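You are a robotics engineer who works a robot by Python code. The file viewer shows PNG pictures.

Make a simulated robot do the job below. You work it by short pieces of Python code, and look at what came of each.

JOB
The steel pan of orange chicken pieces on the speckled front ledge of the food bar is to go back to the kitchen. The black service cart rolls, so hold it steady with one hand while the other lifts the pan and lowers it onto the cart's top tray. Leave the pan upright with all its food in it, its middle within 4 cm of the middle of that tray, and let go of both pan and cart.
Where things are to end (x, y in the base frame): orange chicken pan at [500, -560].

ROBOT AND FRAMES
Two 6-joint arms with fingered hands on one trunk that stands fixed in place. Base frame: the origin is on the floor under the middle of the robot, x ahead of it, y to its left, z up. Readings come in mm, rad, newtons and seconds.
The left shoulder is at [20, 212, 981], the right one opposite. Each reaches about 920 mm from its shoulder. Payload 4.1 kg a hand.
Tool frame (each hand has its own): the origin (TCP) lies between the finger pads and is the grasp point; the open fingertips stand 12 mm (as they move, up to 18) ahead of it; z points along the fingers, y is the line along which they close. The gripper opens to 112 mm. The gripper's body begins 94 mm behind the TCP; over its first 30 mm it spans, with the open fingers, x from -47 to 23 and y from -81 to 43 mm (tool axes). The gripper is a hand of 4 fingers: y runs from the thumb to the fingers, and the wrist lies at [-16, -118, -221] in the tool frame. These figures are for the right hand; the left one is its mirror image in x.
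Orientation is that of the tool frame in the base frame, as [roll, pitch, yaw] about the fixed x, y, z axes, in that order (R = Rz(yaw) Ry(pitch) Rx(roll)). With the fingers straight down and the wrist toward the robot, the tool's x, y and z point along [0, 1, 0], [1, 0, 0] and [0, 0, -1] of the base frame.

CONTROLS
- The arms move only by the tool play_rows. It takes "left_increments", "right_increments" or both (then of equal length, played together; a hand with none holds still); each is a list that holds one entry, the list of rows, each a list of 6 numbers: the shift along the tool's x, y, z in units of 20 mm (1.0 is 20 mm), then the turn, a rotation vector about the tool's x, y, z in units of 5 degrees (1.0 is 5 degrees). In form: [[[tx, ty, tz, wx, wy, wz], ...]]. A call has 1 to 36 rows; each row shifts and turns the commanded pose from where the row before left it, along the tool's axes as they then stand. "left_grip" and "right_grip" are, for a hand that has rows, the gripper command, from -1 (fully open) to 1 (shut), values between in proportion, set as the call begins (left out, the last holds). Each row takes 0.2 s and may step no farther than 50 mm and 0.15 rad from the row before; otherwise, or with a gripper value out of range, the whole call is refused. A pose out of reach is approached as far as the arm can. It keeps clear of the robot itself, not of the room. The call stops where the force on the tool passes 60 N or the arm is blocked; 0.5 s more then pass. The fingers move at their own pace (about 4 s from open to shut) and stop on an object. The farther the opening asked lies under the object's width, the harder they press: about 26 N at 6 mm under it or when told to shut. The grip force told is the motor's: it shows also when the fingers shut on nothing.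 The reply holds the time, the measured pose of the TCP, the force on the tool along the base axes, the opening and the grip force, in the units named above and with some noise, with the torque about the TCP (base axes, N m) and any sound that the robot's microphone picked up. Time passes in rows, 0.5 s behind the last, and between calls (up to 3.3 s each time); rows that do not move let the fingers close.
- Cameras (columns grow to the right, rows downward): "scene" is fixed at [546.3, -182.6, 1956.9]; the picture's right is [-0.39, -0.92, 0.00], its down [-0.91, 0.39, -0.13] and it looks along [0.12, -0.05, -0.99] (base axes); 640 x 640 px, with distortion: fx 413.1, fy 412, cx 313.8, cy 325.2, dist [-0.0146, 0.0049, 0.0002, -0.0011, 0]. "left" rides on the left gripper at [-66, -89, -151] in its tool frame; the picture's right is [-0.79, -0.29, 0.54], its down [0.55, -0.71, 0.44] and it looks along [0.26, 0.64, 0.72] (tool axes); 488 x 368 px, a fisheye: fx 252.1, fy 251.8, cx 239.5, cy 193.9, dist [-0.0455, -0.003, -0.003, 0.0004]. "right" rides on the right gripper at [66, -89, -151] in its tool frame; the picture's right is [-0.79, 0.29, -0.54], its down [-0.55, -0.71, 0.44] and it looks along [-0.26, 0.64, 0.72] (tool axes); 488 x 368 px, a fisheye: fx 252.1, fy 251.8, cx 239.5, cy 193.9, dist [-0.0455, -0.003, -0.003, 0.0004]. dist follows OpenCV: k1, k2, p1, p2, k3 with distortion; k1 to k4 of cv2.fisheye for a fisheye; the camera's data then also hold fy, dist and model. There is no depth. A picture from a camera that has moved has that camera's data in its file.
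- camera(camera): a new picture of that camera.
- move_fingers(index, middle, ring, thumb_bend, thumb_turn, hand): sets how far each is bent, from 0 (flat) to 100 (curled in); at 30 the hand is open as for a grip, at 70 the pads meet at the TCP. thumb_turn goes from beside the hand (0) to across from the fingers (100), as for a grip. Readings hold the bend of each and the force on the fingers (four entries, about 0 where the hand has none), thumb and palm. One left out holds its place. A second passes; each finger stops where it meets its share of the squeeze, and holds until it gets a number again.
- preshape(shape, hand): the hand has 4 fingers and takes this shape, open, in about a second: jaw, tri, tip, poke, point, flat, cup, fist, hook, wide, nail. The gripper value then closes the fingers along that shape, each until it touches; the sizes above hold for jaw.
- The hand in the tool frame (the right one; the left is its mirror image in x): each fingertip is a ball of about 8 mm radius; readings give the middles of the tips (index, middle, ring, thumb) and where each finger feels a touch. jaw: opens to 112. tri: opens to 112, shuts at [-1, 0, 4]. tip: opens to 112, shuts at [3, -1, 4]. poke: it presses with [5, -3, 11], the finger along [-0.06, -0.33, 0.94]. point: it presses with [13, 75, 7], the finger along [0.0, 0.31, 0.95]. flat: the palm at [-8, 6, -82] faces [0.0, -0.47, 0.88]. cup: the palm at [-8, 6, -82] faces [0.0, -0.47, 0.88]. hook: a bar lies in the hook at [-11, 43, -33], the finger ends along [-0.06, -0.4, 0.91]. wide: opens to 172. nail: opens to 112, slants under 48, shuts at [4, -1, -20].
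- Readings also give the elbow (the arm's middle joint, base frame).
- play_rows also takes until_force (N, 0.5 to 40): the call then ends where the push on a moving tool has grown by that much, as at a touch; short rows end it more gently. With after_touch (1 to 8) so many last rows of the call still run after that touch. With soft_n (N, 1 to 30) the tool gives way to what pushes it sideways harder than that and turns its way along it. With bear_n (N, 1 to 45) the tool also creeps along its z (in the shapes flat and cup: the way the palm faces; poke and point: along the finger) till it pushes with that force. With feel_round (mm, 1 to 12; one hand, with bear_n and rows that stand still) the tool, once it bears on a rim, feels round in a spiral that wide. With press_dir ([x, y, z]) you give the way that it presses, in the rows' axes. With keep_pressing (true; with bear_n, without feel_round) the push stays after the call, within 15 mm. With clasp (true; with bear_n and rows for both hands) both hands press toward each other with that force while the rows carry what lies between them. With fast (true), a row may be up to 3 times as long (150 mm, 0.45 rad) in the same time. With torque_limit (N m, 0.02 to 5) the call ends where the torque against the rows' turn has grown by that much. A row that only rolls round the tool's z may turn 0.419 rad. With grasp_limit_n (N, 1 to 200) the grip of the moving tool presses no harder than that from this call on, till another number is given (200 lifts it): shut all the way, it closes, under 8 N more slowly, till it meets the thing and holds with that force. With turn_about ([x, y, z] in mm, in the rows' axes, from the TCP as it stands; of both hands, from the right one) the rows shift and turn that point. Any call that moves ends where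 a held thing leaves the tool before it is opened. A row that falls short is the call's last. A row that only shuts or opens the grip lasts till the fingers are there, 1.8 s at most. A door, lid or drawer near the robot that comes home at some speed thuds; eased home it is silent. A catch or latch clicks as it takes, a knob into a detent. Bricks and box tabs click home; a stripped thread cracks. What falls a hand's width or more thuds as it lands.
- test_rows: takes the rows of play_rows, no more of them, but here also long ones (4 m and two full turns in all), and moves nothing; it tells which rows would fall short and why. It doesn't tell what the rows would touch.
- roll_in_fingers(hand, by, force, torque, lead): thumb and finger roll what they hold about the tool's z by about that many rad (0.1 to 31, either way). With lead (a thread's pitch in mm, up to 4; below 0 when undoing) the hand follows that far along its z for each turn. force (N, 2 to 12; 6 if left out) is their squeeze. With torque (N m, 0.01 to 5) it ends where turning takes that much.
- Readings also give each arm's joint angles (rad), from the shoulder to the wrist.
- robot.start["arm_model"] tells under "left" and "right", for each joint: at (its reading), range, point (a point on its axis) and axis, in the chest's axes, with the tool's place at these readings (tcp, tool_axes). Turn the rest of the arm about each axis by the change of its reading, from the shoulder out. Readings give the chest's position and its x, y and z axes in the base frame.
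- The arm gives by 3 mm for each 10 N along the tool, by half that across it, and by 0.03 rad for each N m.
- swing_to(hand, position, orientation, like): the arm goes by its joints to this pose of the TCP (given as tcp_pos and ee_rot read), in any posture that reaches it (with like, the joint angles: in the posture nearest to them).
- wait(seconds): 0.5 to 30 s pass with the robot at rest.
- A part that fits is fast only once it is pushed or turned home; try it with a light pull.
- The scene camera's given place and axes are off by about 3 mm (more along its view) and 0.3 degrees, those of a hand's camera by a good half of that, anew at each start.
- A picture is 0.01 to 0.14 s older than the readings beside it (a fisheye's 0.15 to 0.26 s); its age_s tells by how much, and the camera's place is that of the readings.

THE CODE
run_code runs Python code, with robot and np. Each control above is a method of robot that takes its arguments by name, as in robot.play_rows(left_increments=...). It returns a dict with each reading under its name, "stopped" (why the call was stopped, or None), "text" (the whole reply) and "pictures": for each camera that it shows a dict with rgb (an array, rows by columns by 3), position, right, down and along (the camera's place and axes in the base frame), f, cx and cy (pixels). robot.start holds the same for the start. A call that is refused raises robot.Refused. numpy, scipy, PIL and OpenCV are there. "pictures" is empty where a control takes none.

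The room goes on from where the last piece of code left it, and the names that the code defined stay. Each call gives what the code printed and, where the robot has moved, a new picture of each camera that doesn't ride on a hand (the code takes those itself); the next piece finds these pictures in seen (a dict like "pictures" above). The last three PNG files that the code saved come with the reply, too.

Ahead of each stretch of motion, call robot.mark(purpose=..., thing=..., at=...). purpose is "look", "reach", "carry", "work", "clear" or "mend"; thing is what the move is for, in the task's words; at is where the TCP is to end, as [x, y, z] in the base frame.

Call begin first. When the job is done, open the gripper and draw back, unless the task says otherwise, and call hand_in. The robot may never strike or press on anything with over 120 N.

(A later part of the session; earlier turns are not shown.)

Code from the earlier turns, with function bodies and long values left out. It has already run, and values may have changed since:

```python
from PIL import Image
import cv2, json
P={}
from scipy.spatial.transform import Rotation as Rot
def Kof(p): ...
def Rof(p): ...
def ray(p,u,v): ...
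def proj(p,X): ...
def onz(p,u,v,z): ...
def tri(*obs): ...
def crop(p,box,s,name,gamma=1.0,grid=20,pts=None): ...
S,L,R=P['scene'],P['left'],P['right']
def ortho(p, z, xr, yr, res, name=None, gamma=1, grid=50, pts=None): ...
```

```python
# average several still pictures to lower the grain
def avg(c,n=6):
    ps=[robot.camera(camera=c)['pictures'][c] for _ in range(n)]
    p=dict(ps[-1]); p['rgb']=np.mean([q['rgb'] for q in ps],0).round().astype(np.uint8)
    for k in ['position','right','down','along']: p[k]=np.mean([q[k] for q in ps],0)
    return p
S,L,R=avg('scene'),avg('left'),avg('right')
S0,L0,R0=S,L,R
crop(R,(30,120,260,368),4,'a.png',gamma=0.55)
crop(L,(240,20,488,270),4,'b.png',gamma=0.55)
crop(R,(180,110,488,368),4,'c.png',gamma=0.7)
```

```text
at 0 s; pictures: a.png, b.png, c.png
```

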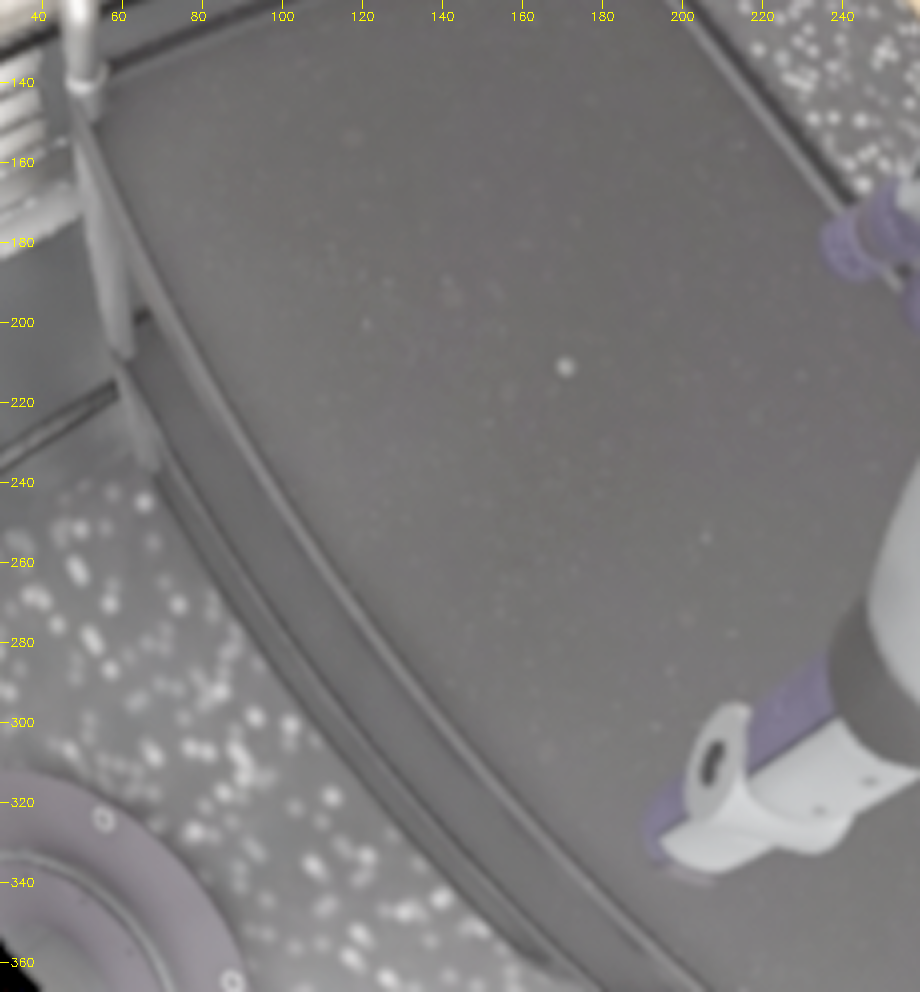

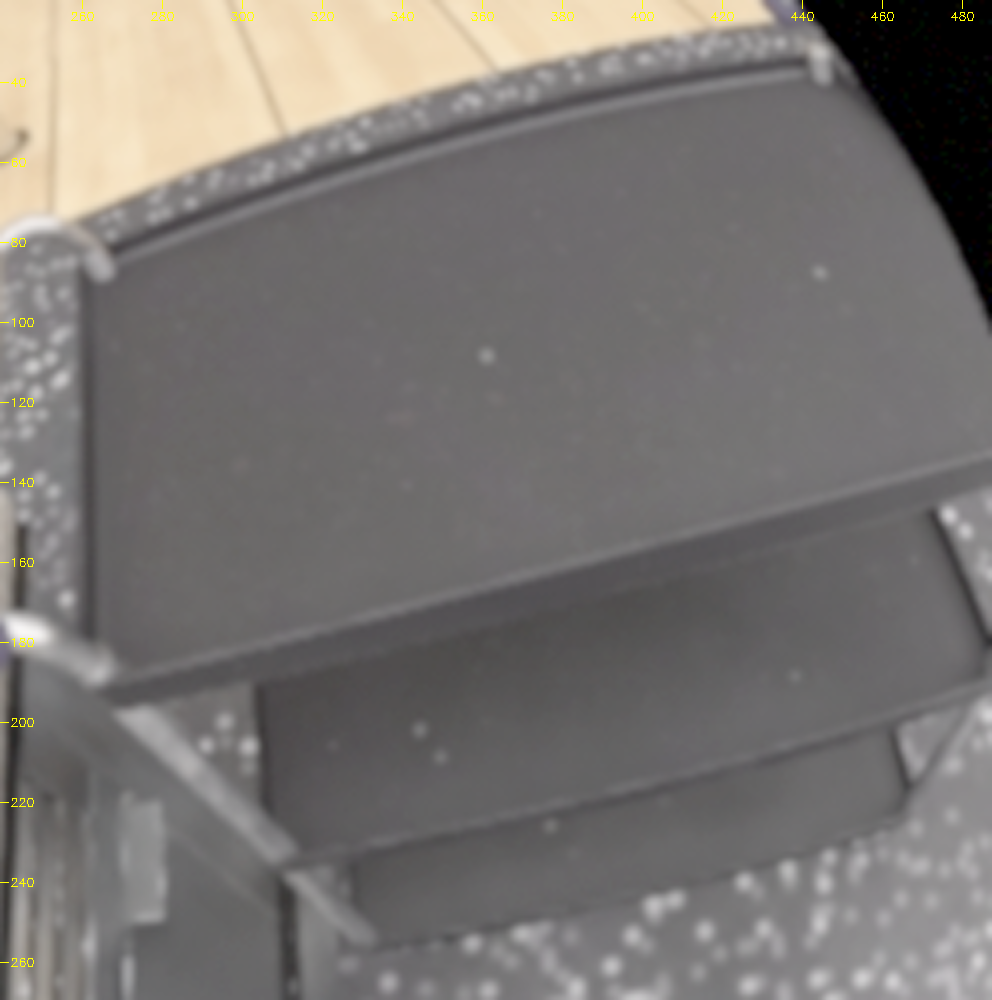

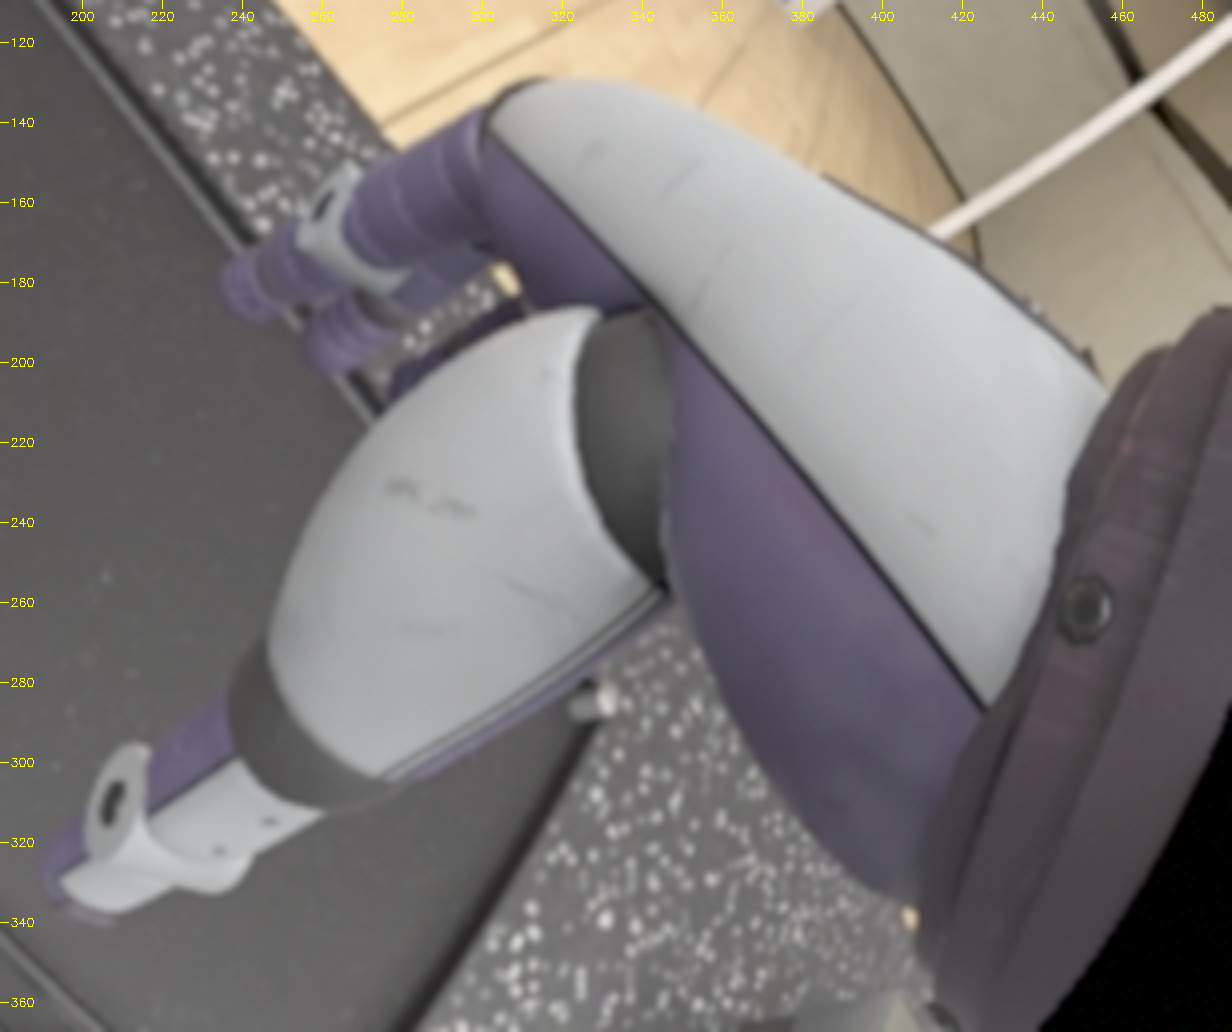

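```python
C0=np.array([495.8,-567.2,0]); ang=np.arctan2(450.5,571.5)
cu=np.array([np.cos(ang),np.sin(ang),0]); cw=np.array([np.sin(ang),-np.cos(ang),0]); ez=np.array([0,0,1.])
print(np.degrees(ang))
from scipy.ndimage import map_coordinates
def prof(p,us,ws,z,O=C0,a=cu,b=cw):
    g=p['rgb'].astype(float).mean(2); out=[]
    for w in ws:
        uv=proj(p,[O+a*u+b*w+ez*z for u in us]); out.append(map_coordinates(g,[uv[:,1],uv[:,0]],order=1).mean())
    return np.array(out)
import matplotlib; matplotlib.use('Agg')
import matplotlib.pyplot as plt
fig,ax=plt.subplots(2,1,figsize=(12,10))
ws=np.arange(-260,-170,0.5)
for n,p in dict(S=S,L=L,R=R).items():
    ax[0].plot(ws,prof(p,np.arange(-100,50,3),ws,870),label=n); ax[0].plot(ws,prof(p,np.arange(150,300,3),ws,870),'--',label=n+'2')
ws=np.arange(160,260,0.5)
for n,p in dict(S=S,L=L,R=R).items(): ax[1].plot(ws,prof(p,np.arange(150,320,3),ws,870),label=n)
for a in ax: a.legend(); a.grid()
plt.savefig('a.png')
```

```text
38.24788089214897
Traceback (most recent call last):
  File "code6", line 11, in <module>
    import matplotlib; matplotlib.use('Agg')
    ^^^^^^^^^^^^^^^^^
ModuleNotFoundError: No module named 'matplotlib'
at 0 s; pictures: none, as the robot has not moved
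```

```python
def plot(curves,xr,yr,W=1200,H=400,xs=5):
    im=np.full((H,W,3),255,np.uint8)
    f=lambda x,y:(int((x-xr[0])/(xr[1]-xr[0])*W),int(H-(y-yr[0])/(yr[1]-yr[0])*H))
    for x in np.arange(xr[0],xr[1],xs):
        cv2.line(im,f(x,yr[0]),f(x,yr[1]),(220,220,220),1); cv2.putText(im,'%g'%x,(f(x,0)[0]-12,H-5),0,0.4,(0,0,0),1)
    for x,y,c in curves: cv2.polylines(im,[np.array([f(a,b) for a,b in zip(x,y)])],False,c,1,cv2.LINE_AA)
    return im
col=dict(S=(255,0,0),L=(0,150,0),R=(0,0,255)); ims=[]
for us,wr in [(np.arange(-100,50,3),(-260,-170)),(np.arange(150,300,3),(-260,-170)),(np.arange(150,320,3),(160,260))]:
    ws=np.arange(*wr,0.5)
    ims.append(plot([(ws,prof(p,us,ws,870),col[n]) for n,p in dict(S=S,L=L,R=R).items()],wr,(10,90)))
Image.fromarray(np.vstack(ims)).save('a.png')
for n,p in dict(S=S,L=L,R=R).items(): print(n,(p['position']-C0)@cw,p['position'][2])
```

```text
S -270.7789201340245 1956.8999999999999
L -518.1400784583337 1332.6000000000001
R -309.99602904610737 1342.0
at 0 s; pictures: a.png
```

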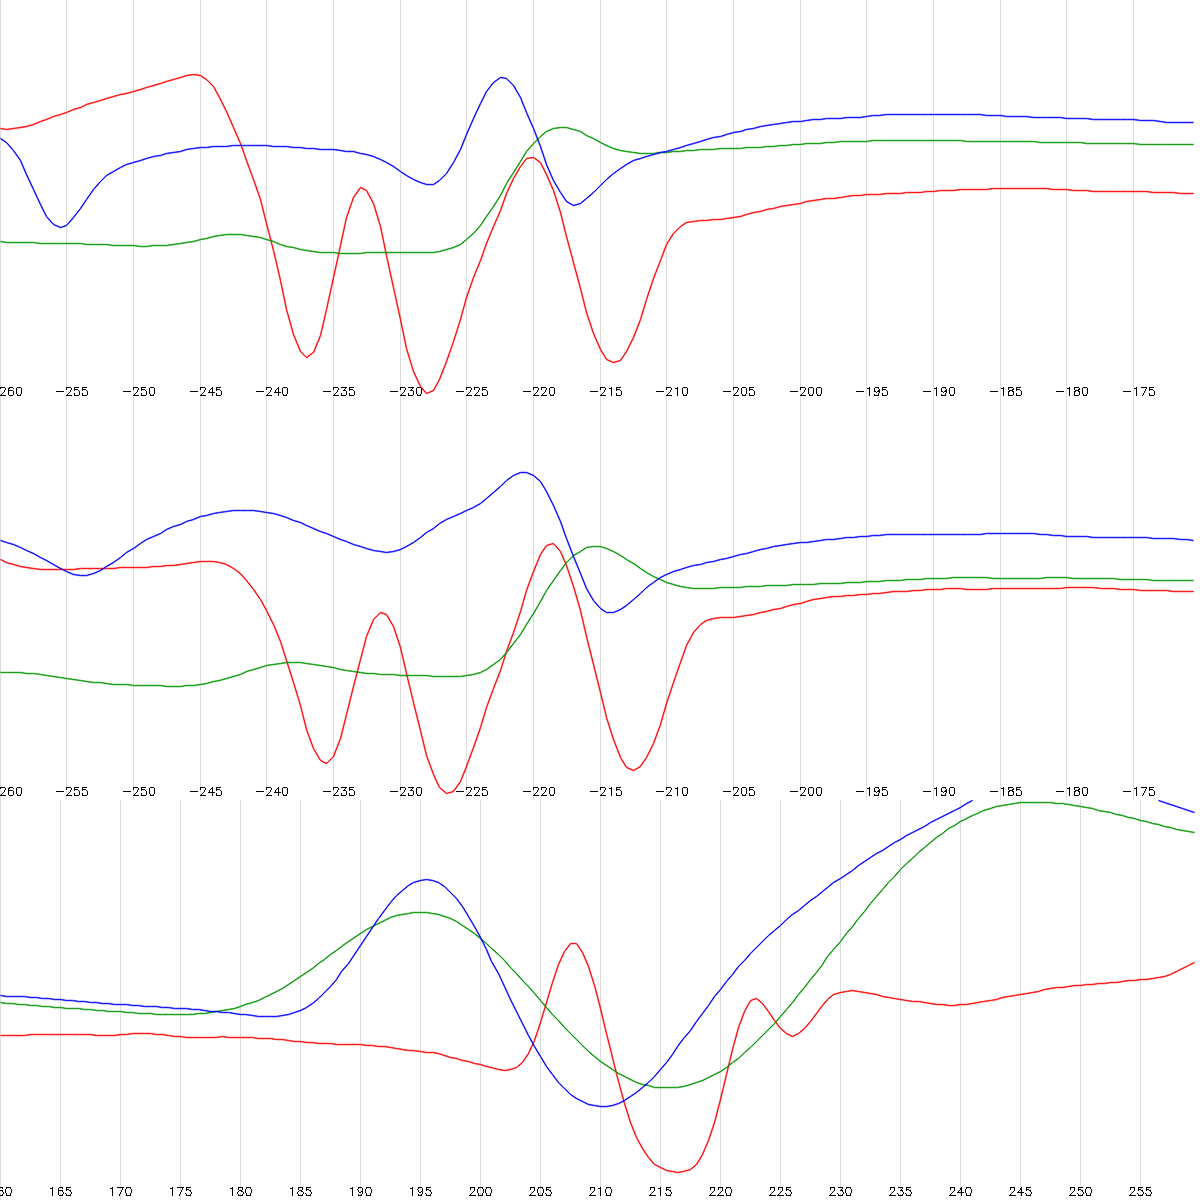

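```python
from scipy.optimize import least_squares
AM=robot.start['arm_model']; CH=np.array([0,0,980.6])
def fk(h,q):
    m=AM[h]; Rm=np.eye(3); t=np.zeros(3); pts=[]
    for i in range(7):
        p=np.array(m['point'][i]); a=np.array(m['axis'][i])
        pts.append(Rm@p+t+CH)
        if np.linalg.norm(a)<.5: continue
        Ri=Rot.from_rotvec(a/np.linalg.norm(a)*(q[i]-m['at'][i])).as_matrix()
        t=t+Rm@(p-Ri@p); Rm=Rm@Ri
    return Rm@np.array(m['tcp'])+t+CH, Rm@np.array(m['tool_axes']).T, np.array(pts)
IDX=[0,1,3,4,5,6]
def ik(h,p,Rt,q0):
    rg=np.array(AM[h]['range'])[IDX]
    def full(x): q=np.zeros(7); q[IDX]=x; return q
    def f(x):
        a,b,_=fk(h,full(x)); return np.r_[a-p,300*Rot.from_matrix(b@Rt.T).as_rotvec()]
    s=least_squares(f,np.clip(np.array(q0)[IDX],rg[:,0]+1e-4,rg[:,1]-1e-4),bounds=(rg[:,0],rg[:,1]))
    return full(s.x),np.linalg.norm(s.fun)
def Rh(head,pitch=0):
    # head: heading of the tool's y (deg); pitch: z tipped forward (deg)
    a=np.radians(head); t=np.radians(pitch); f=np.array([np.cos(a),np.sin(a),0])
    y=f*np.cos(t)+ez*np.sin(t); z=f*np.sin(t)-ez*np.cos(t); return np.c_[np.cross(y,z),y,z]
np.set_printoptions(suppress=True,precision=2,linewidth=170)
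for u in [-200,-250,-290]:
  for pit in [0,10,-10]:
    p=C0+cu*u+cw*-220+ez*867; q,e=ik('right',p,Rh(-51.75,pit),AM['right']['at']); print(u,pit,p,q,round(e,1),fk('right',q)[2][[3,5]].round().tolist())
for w in [-120,-50,0]:
  for hd in [38.25,-141.75]:
    p=C0+cu*-374+cw*w+ez*867; q,e=ik('right',p,Rh(hd,0),AM['right']['at']); print('end',w,hd,p,q,round(e,1),fk('right',q)[2][[3,5]].round().tolist())
for pit in [0,15,25,35,50]:
    q,e=ik('left',np.array([625,117,915.]),Rh(24.4,pit),AM['left']['at']); print('L grasp',pit,q,round(e,1),fk('left',q)[2][[3,5]].round().tolist())
    for hd in [-51.75,-40]:
        f=np.array([np.cos(np.radians(hd)),np.sin(np.radians(hd)),0])
        q,e=ik('left',np.array([498,-563,890.])-113*f,Rh(hd,pit),AM['left']['at']); print('   L place',pit,hd,q,round(e,1),fk('left',q)[2][[3,5]].round().tolist())
```

```text
-200 0 [ 202.54 -518.24  867.  ] [ 1.15 -0.13  0.    2.57 -2.86  0.2   2.56] 38.9 [[14.0, -328.0, 1336.0], [161.0, -436.0, 1107.0]]
-200 10 [ 202.54 -518.24  867.  ] [ 0.78 -0.12  0.    2.57  0.61 -0.44 -0.68] 14.1 [[14.0, -334.0, 1334.0], [106.0, -414.0, 1076.0]]
-200 -10 [ 202.54 -518.24  867.  ] [ 1.21 -0.11  0.    2.49 -2.81  0.    2.46] 13.4 [[18.0, -336.0, 1333.0], [156.0, -466.0, 1111.0]]
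-250 0 [ 163.27 -549.19  867.  ] [ 1.02 -0.12  0.    2.45  0.42 -0.14 -0.64] 0.0 [[15.0, -333.0, 1334.0], [77.0, -467.0, 1088.0]]
-250 10 [ 163.27 -549.19  867.  ] [ 0.97 -0.13  0.    2.57  0.26 -0.38 -0.45] 20.7 [[13.0, -330.0, 1335.0], [74.0, -447.0, 1079.0]]
-250 -10 [ 163.27 -549.19  867.  ] [ 1.13 -0.13  0.    2.53 -1.1  -0.    0.8 ] 14.4 [[16.0, -331.0, 1335.0], [98.0, -511.0, 1114.0]]
-290 0 [ 131.86 -573.95  867.  ] [ 1.19 -0.11  0.    2.55 -0.34 -0.25  0.01] 0.0 [[18.0, -335.0, 1334.0], [46.0, -491.0, 1088.0]]
-290 10 [ 131.86 -573.95  867.  ] [ 1.14 -0.11  0.    2.57 -0.11 -0.39 -0.19] 26.4 [[19.0, -337.0, 1333.0], [49.0, -476.0, 1079.0]]
-290 -10 [ 131.86 -573.95  867.  ] [ 1.13 -0.09  0.    2.41 -0.32  0.05  0.02] 0.0 [[21.0, -343.0, 1331.0], [71.0, -523.0, 1105.0]]
end -120 38.25 [ 127.8  -704.49  867.  ] [ 1.41  0.54  0.    1.05  0.5   1.55 -2.18] 0.0 [[55.0, -522.0, 1187.0], [45.0, -791.0, 1088.0]]
end -120 -141.75 [ 127.8  -704.49  867.  ] [ 1.01  0.23  0.    2.06 -1.2   0.91  2.38] 0.0 [[84.0, -429.0, 1279.0], [210.0, -618.0, 1088.0]]
end -50 38.25 [ 171.13 -759.46  867.  ] [ 1.35  0.8   0.    0.48  0.51  1.79 -1.98] 0.0 [[83.0, -560.0, 1102.0], [88.0, -846.0, 1088.0]]
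end -50 -141.75 [ 171.13 -759.46  867.  ] [ 0.97  0.38  0.    1.75 -1.08  1.    2.22] 0.0 [[117.0, -460.0, 1243.0], [254.0, -673.0, 1088.0]]
end 0 38.25 [ 202.08 -798.73  867.  ] [ 1.31  0.96  0.    0.12  0.53  1.91 -1.85] 25.2 [[103.0, -571.0, 1045.0], [113.0, -853.0, 1088.0]]
end 0 -141.75 [ 202.08 -798.73  867.  ] [ 0.96  0.51  0.    1.48 -1.01  1.08  2.09] 0.0 [[143.0, -481.0, 1209.0], [285.0, -713.0, 1088.0]]
L grasp 0 [-0.37  0.7   0.    1.76 -1.33  0.76  1.76] 0.0 [[271.0, 210.0, 1258.0], [511.0, 83.0, 1136.0]]
   L place 0 -51.75 [-1.13  1.59  0.    0.31 -0.35  0.9   0.33] 22.2 [[179.0, -118.0, 1056.0], [353.0, -348.0, 1102.0]]
   L place 0 -40 [-1.19  1.6   0.    0.35 -0.52  0.92  0.66] 27.9 [[159.0, -128.0, 1054.0], [316.0, -372.0, 1100.0]]
L grasp 15 [-0.35  0.69  0.    1.98 -1.87  0.87  2.27] 0.0 [[268.0, 217.0, 1261.0], [462.0, 61.0, 1098.0]]
   L place 15 -51.75 [-1.08  1.33  0.    1.1  -1.23  0.27  1.21] 0.0 [[196.0, -76.0, 1142.0], [335.0, -329.0, 1073.0]]
   L place 15 -40 [-1.17  1.41  0.    0.97 -1.2   0.51  1.36] 0.0 [[167.0, -102.0, 1122.0], [291.0, -368.0, 1073.0]]
L grasp 25 [-0.34  0.72  0.    2.08 -2.11  1.05  2.49] 0.0 [[276.0, 214.0, 1253.0], [435.0, 49.0, 1066.0]]
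   L place 25 -51.75 [-0.96  1.28  0.    1.26 -2.49  0.27  2.37] 0.0 [[232.0, -46.0, 1149.0], [317.0, -306.0, 1041.0]]
   L place 25 -40 [-1.1   1.34  0.    1.24 -1.99  0.5   2.1 ] 0.0 [[187.0, -81.0, 1141.0], [268.0, -349.0, 1041.0]]
L grasp 35 [-0.33  0.77  0.    2.14 -2.27  1.27  2.65] 0.0 [[290.0, 207.0, 1239.0], [414.0, 40.0, 1029.0]]
   L place 35 -51.75 [-1.11  1.31  0.    1.07  0.92 -0.33 -0.98] 0.0 [[186.0, -76.0, 1152.0], [302.0, -288.0, 1004.0]]
   L place 35 -40 [-1.07  1.34  0.    1.33 -2.4   0.66  2.47] 0.0 [[197.0, -77.0, 1139.0], [251.0, -334.0, 1004.0]]
L grasp 50 [-0.3   0.9   0.    2.19 -2.42  1.62  2.79] 0.0 [[321.0, 193.0, 1202.0], [395.0, 31.0, 967.0]]
   L place 50 -51.75 [-1.14  1.36  0.    1.3   0.37 -0.79 -0.4 ] 0.0 [[177.0, -91.0, 1135.0], [289.0, -271.0, 942.0]]
   L place 50 -40 [-1.05  1.41  0.    1.39 -2.68  0.99  2.71] 0.0 [[205.0, -84.0, 1114.0], [234.0, -320.0, 942.0]]
at 0 s; pictures: none, as the robot has not moved
```

```python
ims=[]
ws=np.arange(-420,-330,0.5)
ims.append(plot([(ws,prof(p,np.arange(40,150,3),ws,870,a=cw,b=cu),col[n]) for n,p in dict(S=S,R=R).items()]+[(ws,prof(S,np.arange(-170,-90,3),ws,870,a=cw,b=cu),(0,0,0))],(-420,-330),(10,90)))
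Image.fromarray(np.vstack(ims)).save('a.png')
crop(S,(440,365,570,500),8,'b.png',gamma=0.7,grid=10)
crop(L,(110,110,310,350),5,'c.png',gamma=0.7,grid=10)
```

```text
at 0 s; pictures: a.png, b.png, c.png
```

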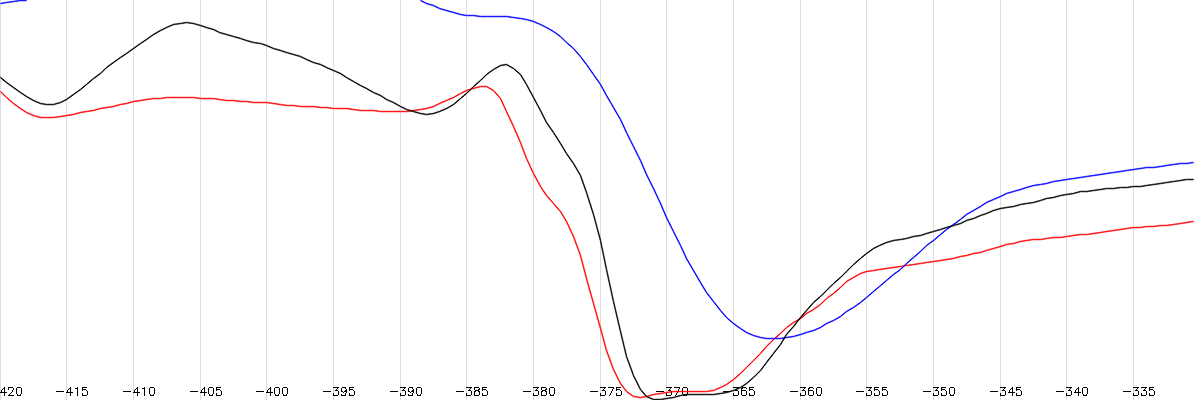

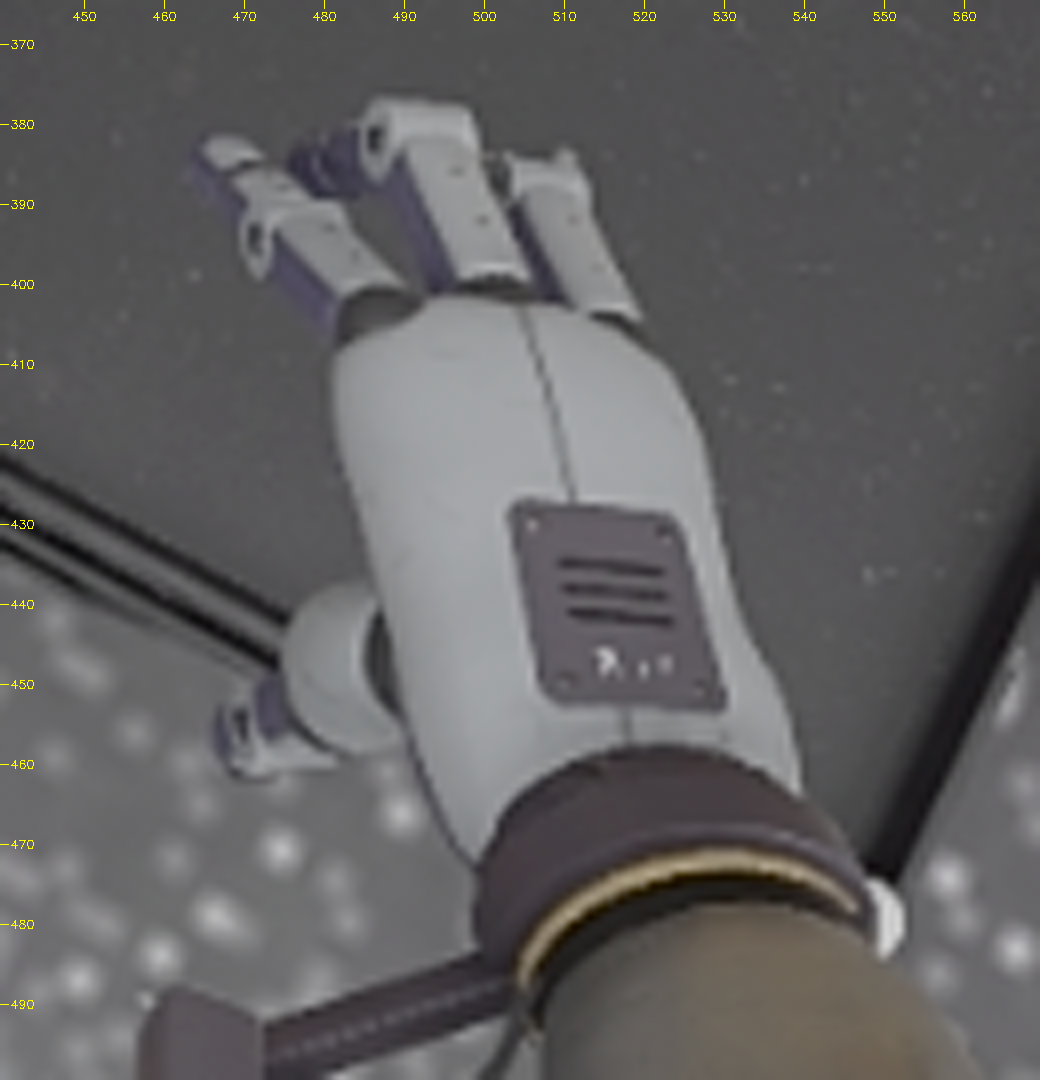

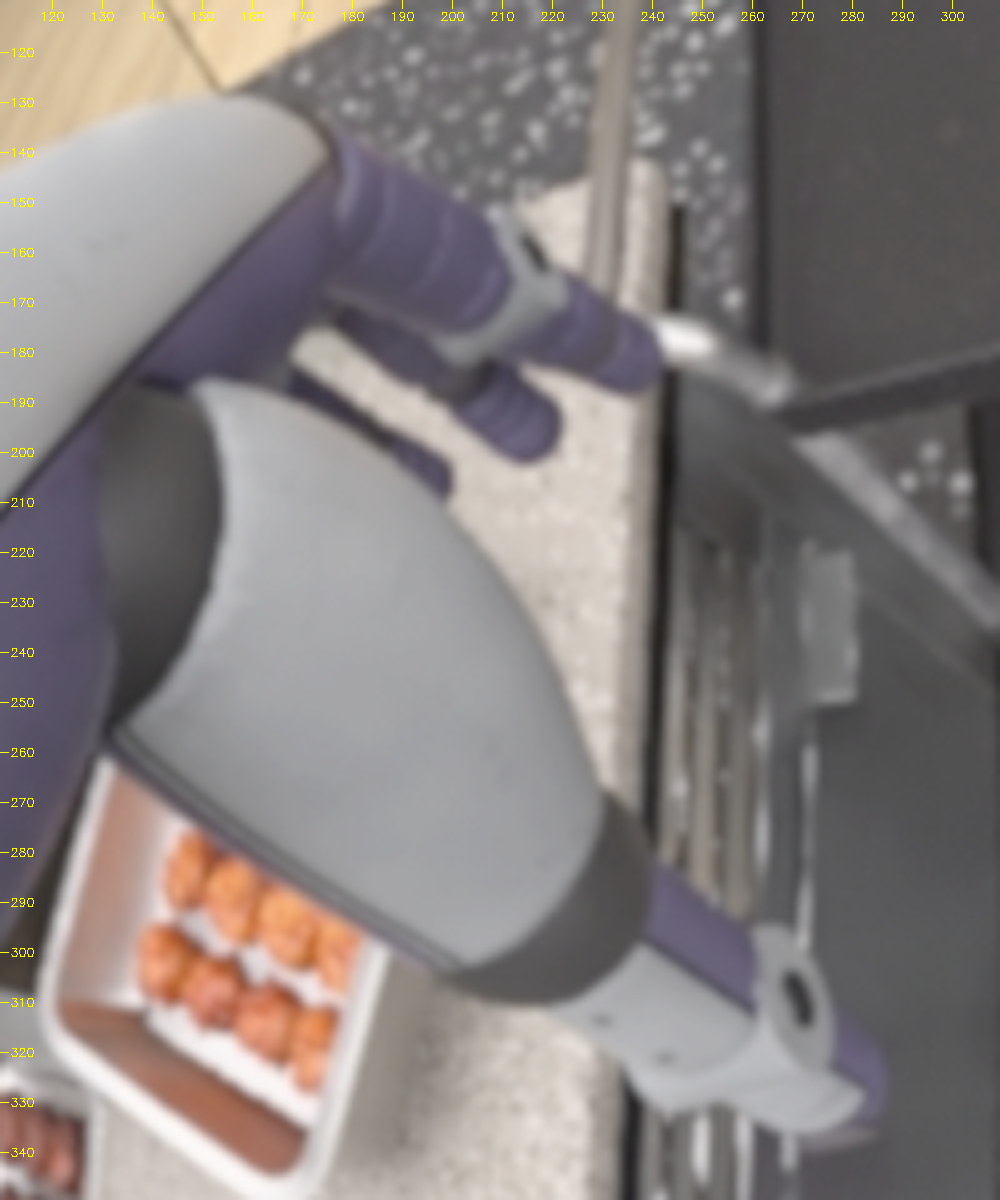

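```python
st=robot.start
def pose(r,h): return np.array(r[h+'_tcp_pos'],float),Rot.from_euler('xyz',r[h+'_ee_rot']).as_matrix()
pr,Rr=pose(st,'right')
for n,a,b in [('idx pip',(471.5,394.3),(260,160.5)),('th ip',(469.4,454.8),(207.7,310)),('idx mcp',(486,404),(303,152)),('th mcp',(482,450),(252,290)),('idx tip',(467.5,385),(241,181))]:
    X,e=tri((S,*a),(R,*b)); print(n,Rr.T@(X-pr),e)
def onplane(p,u,v,O,n):
    o,d=ray(p,u,v); return o+d*((O-o)@n)/(d@n)
print('mid pip',Rr.T@(onplane(S,486.3,381.7,pr+Rr[:,0]*-1,Rr[:,0])-pr))
print('th mcp',Rr.T@(onplane(R,255,288,pr+Rr[:,0]*3,Rr[:,0])-pr),'th cmc',Rr.T@(onplane(R,335,225,pr+Rr[:,0]*5,Rr[:,0])-pr))
print('idx mcp',Rr.T@(onplane(R,308,150,pr+Rr[:,0]*14,Rr[:,0])-pr))
# pan outline
PC=np.array([730,165,0.]); pa=np.radians(24.4)
pf=np.array([np.cos(pa),np.sin(pa),0]); pl=np.array([-np.sin(pa),np.cos(pa),0])
ims=[]
for (a,b,wr,uss) in [(pl,pf,(-160,-80),[np.arange(-130,-60,3),np.arange(80,130,3)]),(pl,pf,(60,160),[np.arange(-130,-60,3),np.arange(80,130,3)]),(pf,pl,(-190,-110),[np.arange(-100,-40,3),np.arange(40,100,3)]),(pf,pl,(90,190),[np.arange(-100,-40,3),np.arange(40,100,3)])]:
    ws=np.arange(*wr,.5)
    ims.append(plot([(ws,prof(S,uss[0],ws,947,PC,a,b),(255,0,0)),(ws,prof(S,uss[1],ws,947,PC,a,b),(0,0,255)),(ws,prof(L,uss[1],ws,947,PC,a,b),(0,160,0))],wr,(20,250),H=280))
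Image.fromarray(np.vstack(ims)).save('a.png')
for uv in [(155,408),(171.5,393.5),(187.5,375.5),(203,359.5),(142,396),(158.5,380),(174,362.5),(190,346.5)]:
    X=onz(S,*uv,900)-PC; print('piece f,l',round(X@pf),round(X@pl))
for p in (S,L): print((p['position']-PC)@pf,(p['position']-PC)@pl)
```

```text
idx pip [ 18.52  49.   -39.76] [3.2, 3.2]
th ip [  7.67 -56.35 -17.6 ] [2.8, 2.8]
idx mcp [  8.22  36.13 -76.25] [3.6, 3.6]
th mcp [ -3.53 -42.13 -40.74] [3.8, 3.8]
idx tip [10.27 65.09  4.91] [3.6, 3.6]
mid pip [ -1.    72.55 -60.43]
th mcp [  3.   -42.49 -46.89] th cmc [  5.   -25.49 -96.94]
idx mcp [ 14.    28.81 -82.84]
piece f,l -68 85
piece f,l -73 32
piece f,l -71 -28
piece f,l -71 -84
piece f,l -22 87
piece f,l -24 30
piece f,l -22 -28
piece f,l -23 -85
-310.8876882971054 -240.6663567374589
-512.6001848136257 -35.62443724519312
at 0 s; pictures: a.png
```

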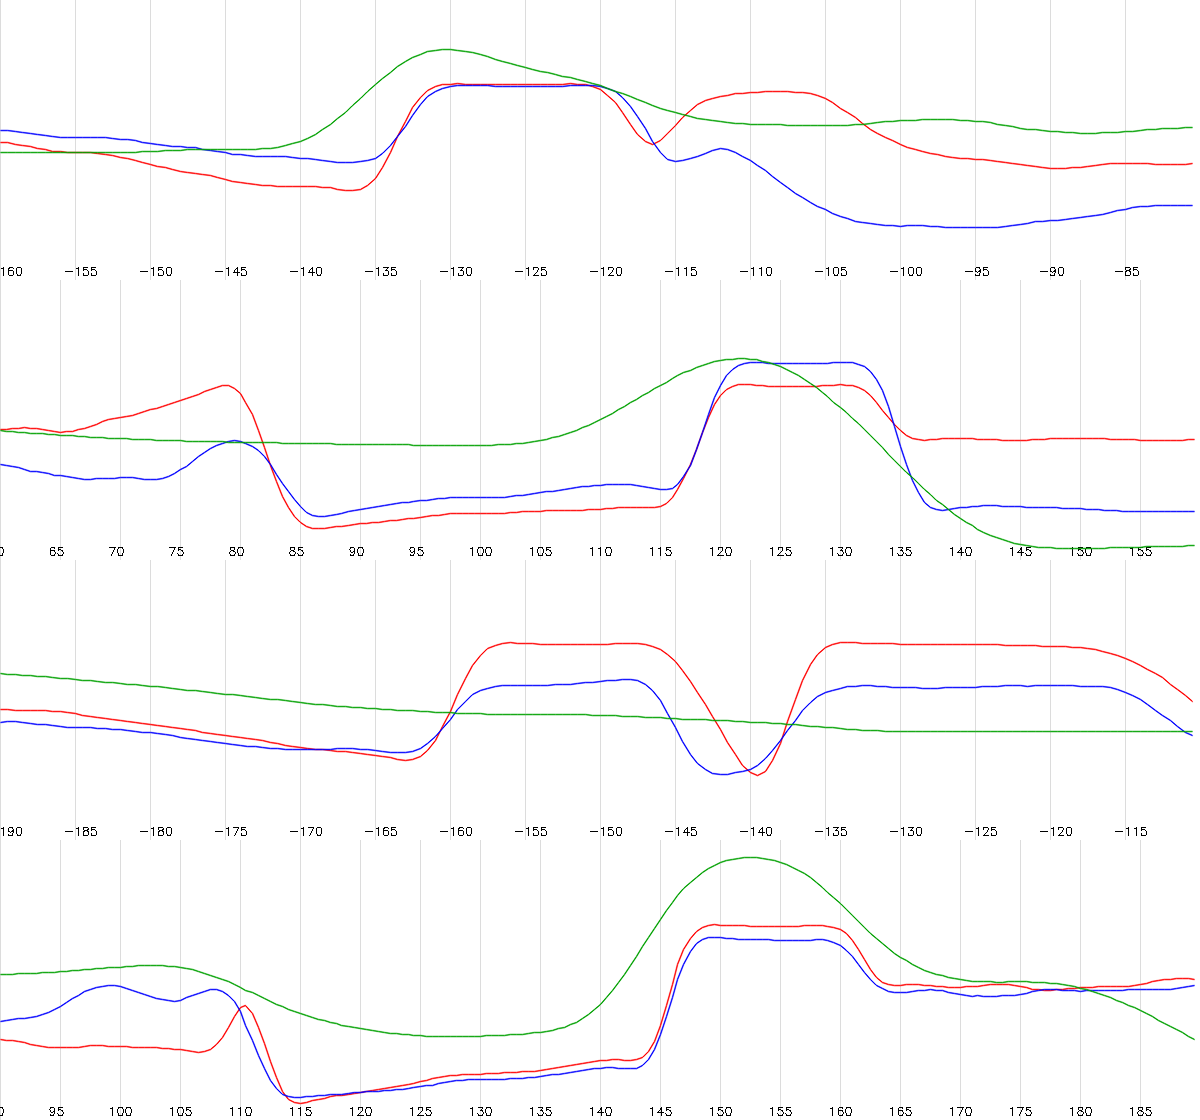

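```python
print('light housing',tri((S,95,155),(L,54,127)),tri((S,63,139),(L,44,127)))
for z in (1300,1400,1500,1600):
    X=onz(S,125,123,z); print(z,X,proj(L,X),onz(S,0,315,z))
CMD={h:pose(st,h) for h in ('left','right')}
def rows_to(h,poses):
    p,Rm=CMD[h]; rows=[]
    for p2,R2 in poses:
        rows.append([float(v) for v in np.r_[Rm.T@(p2-p)/20,np.degrees(Rot.from_matrix(Rm.T@R2).as_rotvec())/5]]); p,Rm=p2,R2
    return rows
def ease(n): t=np.arange(1,n+1)/n; return t*t*(3-2*t)
def bez(pts,s):
    pts=[np.array(p,float) for p in pts]
    while len(pts)>1: pts=[a*(1-s)+b*s for a,b in zip(pts,pts[1:])]
    return pts[0]
def path(h,pts,R2,n,start=None):
    p,Rm=start or CMD[h]; rv=Rot.from_matrix(Rm.T@R2).as_rotvec()
    return [(bez([p]+list(pts),s),Rm@Rot.from_rotvec(rv*s).as_matrix()) for s in ease(n)]
def gv(mm): return float(1-2*mm/112)
LAST=[st]
def show(r,hs=('left','right')):
    print('t',r['time'],'stopped',r['stopped'])
    for h in hs:
        p,Rm=pose(r,h)
        print(h,p,'head %.1f pitch %.1f roll %.1f'%(np.degrees(np.arctan2(Rm[1,1],Rm[0,1])),np.degrees(np.arcsin(Rm[2,1])),np.degrees(np.arcsin(Rm[2,0]))),'err',p-CMD[h][0])
        print('   ',{k[len(h)+1:]:v for k,v in r.items() if k.startswith(h) and k[len(h)+1:] not in('tcp_pos','ee_rot','shape')})
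    for k in r:
        if not k.startswith(('left','right','chest')) and k not in('text','time','stopped','pictures'): print(k,r[k])
def play(left=None,right=None,**kw):
    a={}
    for h,ps in (('left',left),('right',right)):
        if ps is not None: a[h+'_increments']=[rows_to(h,ps)]
    r=robot.play_rows(**a,**kw)
    for h,ps in (('left',left),('right',right)):
        if ps is not None: CMD[h]=pose(r,h) if r['stopped'] else ps[-1]
    LAST[0]=r; show(r); return r
def test(left=None,right=None):
    a={h+'_increments':[rows_to(h,ps)] for h,ps in (('left',left),('right',right)) if ps is not None}
    for k,v in a.items(): v=np.array(v[0]); print(k,'max step',np.linalg.norm(v[:,:3],axis=1).max()*20,np.radians(np.linalg.norm(v[:,3:],axis=1).max()*5))
    print(robot.test_rows(**a)['text'])
def qtrack(h,ps,q=None,every=2):
    q=LAST[0][h+'_joint angles'] if q is None else q
    for i,(p,Rm) in enumerate(ps):
        q,e=ik(h,p,Rm,q)
        if i%every==0 or i==len(ps)-1: print(i,p.round(),q,round(e,1),fk(h,q)[2][[3,5]].round().tolist())
    return q
RG=C0+cu*-376.5+cw*-130
n=16
pR=path('right',[RG+ez*1080,RG+ez*925],Rh(38.25,5),n)
LP=PC+pf*-135
pL=path('left',[LP-pf*30+ez*1110,LP+ez*1005],Rh(24.4,30),n)
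qtrack('right',pR); qtrack('left',pL); test(pL,pR)
```

```text
light housing (array([1029.1,   10.1, 1312.6]), [1.4, 1.4]) (array([1052.7,   34.6, 1342.7]), [3.4, 3.4])
1300 [1074.07  -54.27 1300.  ] [[ 69.59 108.74]] [ 837.19  244.58 1300.  ]
1400 [ 993.73  -73.8  1400.  ] [[49.14 85.03]] [ 792.91  179.55 1400.  ]
1500 [ 913.39  -93.34 1500.  ] [[26.87 56.77]] [ 748.63  114.52 1500.  ]
1600 [ 833.05 -112.87 1600.  ] [[ 5.46 25.32]] [ 704.34   49.49 1600.  ]
0 [ 357. -420. 1190.] [-0.16 -0.25  0.    1.77 -0.74  1.15  0.69] 0.0 [[-35.0, -347.0, 1325.0], [245.0, -379.0, 1411.0]]
2 [ 320. -464. 1171.] [ 0.08 -0.32  0.    1.79 -0.55  1.02  0.34] 0.0 [[-64.0, -331.0, 1325.0], [203.0, -434.0, 1392.0]]
4 [ 263. -530. 1138.] [ 0.61 -0.3   0.    1.66  0.03  0.98 -0.51] 0.0 [[-43.0, -296.0, 1340.0], [140.0, -521.0, 1357.0]]
6 [ 205. -598. 1094.] [ 1.15 -0.11  0.    1.44  0.51  1.25 -1.26] 0.0 [[18.0, -336.0, 1334.0], [79.0, -614.0, 1311.0]]
8 [ 160. -651. 1044.] [ 1.38  0.12  0.    1.22  0.64  1.49 -1.65] 0.0 [[35.0, -412.0, 1296.0], [36.0, -695.0, 1259.0]]
10 [ 133. -683.  995.] [ 1.46  0.32  0.    1.05  0.64  1.65 -1.88] 0.0 [[37.0, -470.0, 1251.0], [17.0, -751.0, 1207.0]]
12 [ 122. -696.  953.] [ 1.47  0.45  0.    0.95  0.61  1.73 -2.03] 0.0 [[39.0, -502.0, 1215.0], [16.0, -782.0, 1164.0]]
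14 [ 120. -698.  928.] [ 1.46  0.51  0.    0.93  0.58  1.76 -2.12] 0.0 [[43.0, -516.0, 1197.0], [21.0, -795.0, 1139.0]]
15 [ 120. -698.  925.] [ 1.46  0.51  0.    0.92  0.58  1.76 -2.14] 0.0 [[44.0, -517.0, 1195.0], [22.0, -796.0, 1135.0]]
0 [ 391.  -60. 1180.] [-1.01  0.29  0.    1.6  -0.57  1.01  0.66] 0.0 [[95.0, 220.0, 1347.0], [294.0, 10.0, 1401.0]]
2 [ 421.  -35. 1168.] [-0.94  0.27  0.    1.68 -0.66  0.93  0.73] 0.0 [[99.0, 231.0, 1346.0], [309.0, 28.0, 1384.0]]
4 [ 468.    3. 1147.] [-0.83  0.26  0.    1.8  -0.87  0.81  0.91] 0.0 [[108.0, 243.0, 1343.0], [332.0, 51.0, 1353.0]]
6 [ 516.   42. 1118.] [-0.69  0.27  0.    1.93 -1.21  0.71  1.25] 0.0 [[124.0, 251.0, 1338.0], [356.0, 68.0, 1310.0]]
8 [ 557.   75. 1085.] [-0.56  0.33  0.    2.02 -1.6   0.72  1.68] 0.0 [[150.0, 252.0, 1329.0], [377.0, 72.0, 1260.0]]
10 [ 585.   96. 1052.] [-0.49  0.41  0.    2.07 -1.86  0.84  2.02] 0.0 [[181.0, 243.0, 1317.0], [392.0, 64.0, 1209.0]]
12 [ 601.  106. 1024.] [-0.46  0.5   0.    2.09 -1.97  0.99  2.24] 0.0 [[209.0, 230.0, 1303.0], [401.0, 49.0, 1167.0]]
14 [ 606.  109. 1007.] [-0.46  0.56  0.    2.09 -1.99  1.08  2.35] 0.0 [[225.0, 218.0, 1293.0], [406.0, 38.0, 1141.0]]
15 [ 607.  109. 1005.] [-0.46  0.57  0.    2.09 -2.    1.1   2.37] 0.0 [[227.0, 217.0, 1292.0], [406.0, 36.0, 1138.0]]
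left_increments max step 34.85719024751353 0.09862769273989934
right_increments max step 50.44595335364824 0.10933251349785654
every row is in reach
left fingertips at the last pose, as now bent (base frame): [[663.0, 122.0, 1033.0], [654.0, 143.0, 1033.0], [643.0, 164.0, 1037.0], [557.0, 87.0, 971.0]]
right fingertips at the last pose, as now bent (base frame): [[163.0, -650.0, 926.0], [178.0, -668.0, 927.0], [192.0, -686.0, 931.0], [71.0, -738.0, 917.0]]
at 0 s; pictures: scene
```

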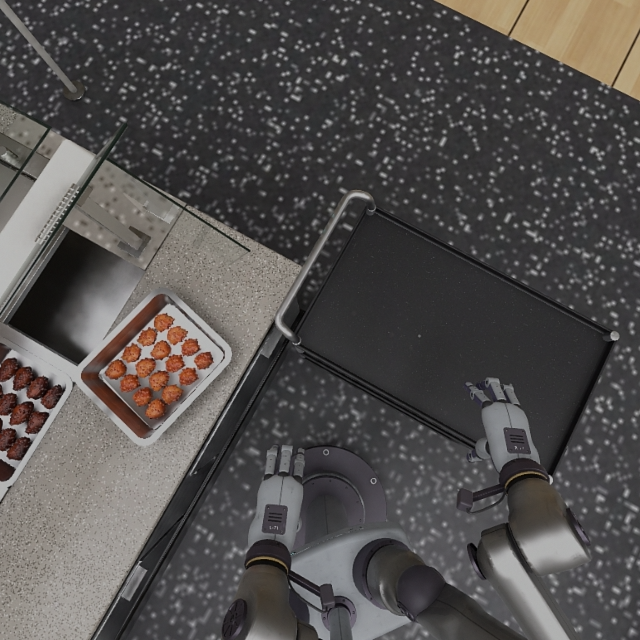

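```python
for X in ([22,-796,1135],[22,-860,1135],[120,-698,870],[44,-517,1195],[70,-740,900]):
    print(X,proj(S,X),proj(R,X),proj(L,X))
print(ray(R,417,166),ray(R,486,117),onz(R,417,166,0))
```

```text
[22, -796, 1135] [[713.54 504.57]] [[398.16 397.1 ]] [[519.06  20.7 ]]
[22, -860, 1135] [[742.18 490.97]] [[408.37 384.08]] [[513.21  12.39]]
[120, -698, 870] [[563.11 452.48]] [[278.35 378.33]] [[503.46  97.72]]
[44, -517, 1195] [[602.23 568.68]] [[344.26 472.69]] [[544.63  51.44]]
[70, -740, 900] [[594.27 466.73]] [[301.55 390.33]] [[514.65  87.77]]
(array([ 317.4, -313.1, 1342. ]), array([ 0.33, -0.93, -0.14])) (array([ 317.4, -313.1, 1342. ]), array([ 0.33, -0.91,  0.24])) [ 3623.63 -9553.25     0.  ]
at 0 s; pictures: none, as the robot has not moved
```

```python
n=18
pR=path('right',[RG+ez*1080,RG+ez*910],Rh(38.25,5),n)
LP=PC+pf*-128
pL=path('left',[LP-pf*30+ez*1110,LP+ez*990],Rh(24.4,30),n)
robot.mark(purpose='reach',thing='black service cart (right hand) and orange chicken pan (left hand)',at=(RG+ez*910).tolist())
r=play(pL,pR,left_grip=gv(46),right_grip=gv(40))
S1,L1,R1=avg('scene',3),avg('left',4),avg('right',4)
crop(L1,(0,0,488,368),2.5,'a.png',gamma=0.8)
lip=[C0+cu*u+cw*w+ez*z for w in range(-200,200,10) for u,z in ((-376.5,871),)]
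crop(R1,(0,0,488,368),2.5,'b.png',gamma=0.6,pts=lip)
```

```text
t 4.0 stopped None
left [613.8 112.1 990.7] head 24.8 pitch 29.8 roll -0.1 err [ 0.37 -0.02  0.7 ]
    {'wrist_force': [0.2, -0.3, 0.2], 'wrist_torque': [-0.01, 0.0, -0.03], 'grip_width': 45.7, 'gripper_force': 0.1, 'bend': [54.0, 54.0, 54.0, 54.0, 100.0], 'finger forces': [0.1, 0.1, 0.1, 0.0, 0.1, 0.1], 'fingertips': [[-9.7, 30.4, 3.4], [11.5, 30.5, 4.1], [30.5, 30.6, -0.4], [0.8, -31.6, 2.6]], 'joint angles': [-0.431, 0.597, 0.0, 2.093, -2.028, 1.098, 2.402], 'elbow': [236.5, 217.6, 1283.3], "joints allow a turn about the tool's z of": [1.571, -1.571]}
right [ 122.  -698.9  909.3] head 38.2 pitch 4.7 roll -0.1 err [ 2.36 -0.72 -0.7 ]
    {'wrist_force': [0.1, -0.2, 0.6], 'wrist_torque': [0.0, -0.03, 0.01], 'grip_width': 39.3, 'gripper_force': 0.1, 'bend': [56.0, 56.0, 56.0, 56.0, 100.0], 'finger forces': [0.0, 0.0, 0.1, 0.1, 0.0, 0.0], 'fingertips': [[9.0, 28.3, 4.4], [-10.7, 26.9, 4.4], [-32.0, 27.9, 0.9], [1.1, -29.1, 3.3]], 'joint angles': [1.456, 0.527, 0.0, 0.949, 0.574, 1.719, -2.154], 'elbow': [43.5, -522.5, 1189.7], "joints allow a turn about the tool's z of": [1.745, -0.524]}
at 4 s; pictures: scene, a.png, b.png
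```

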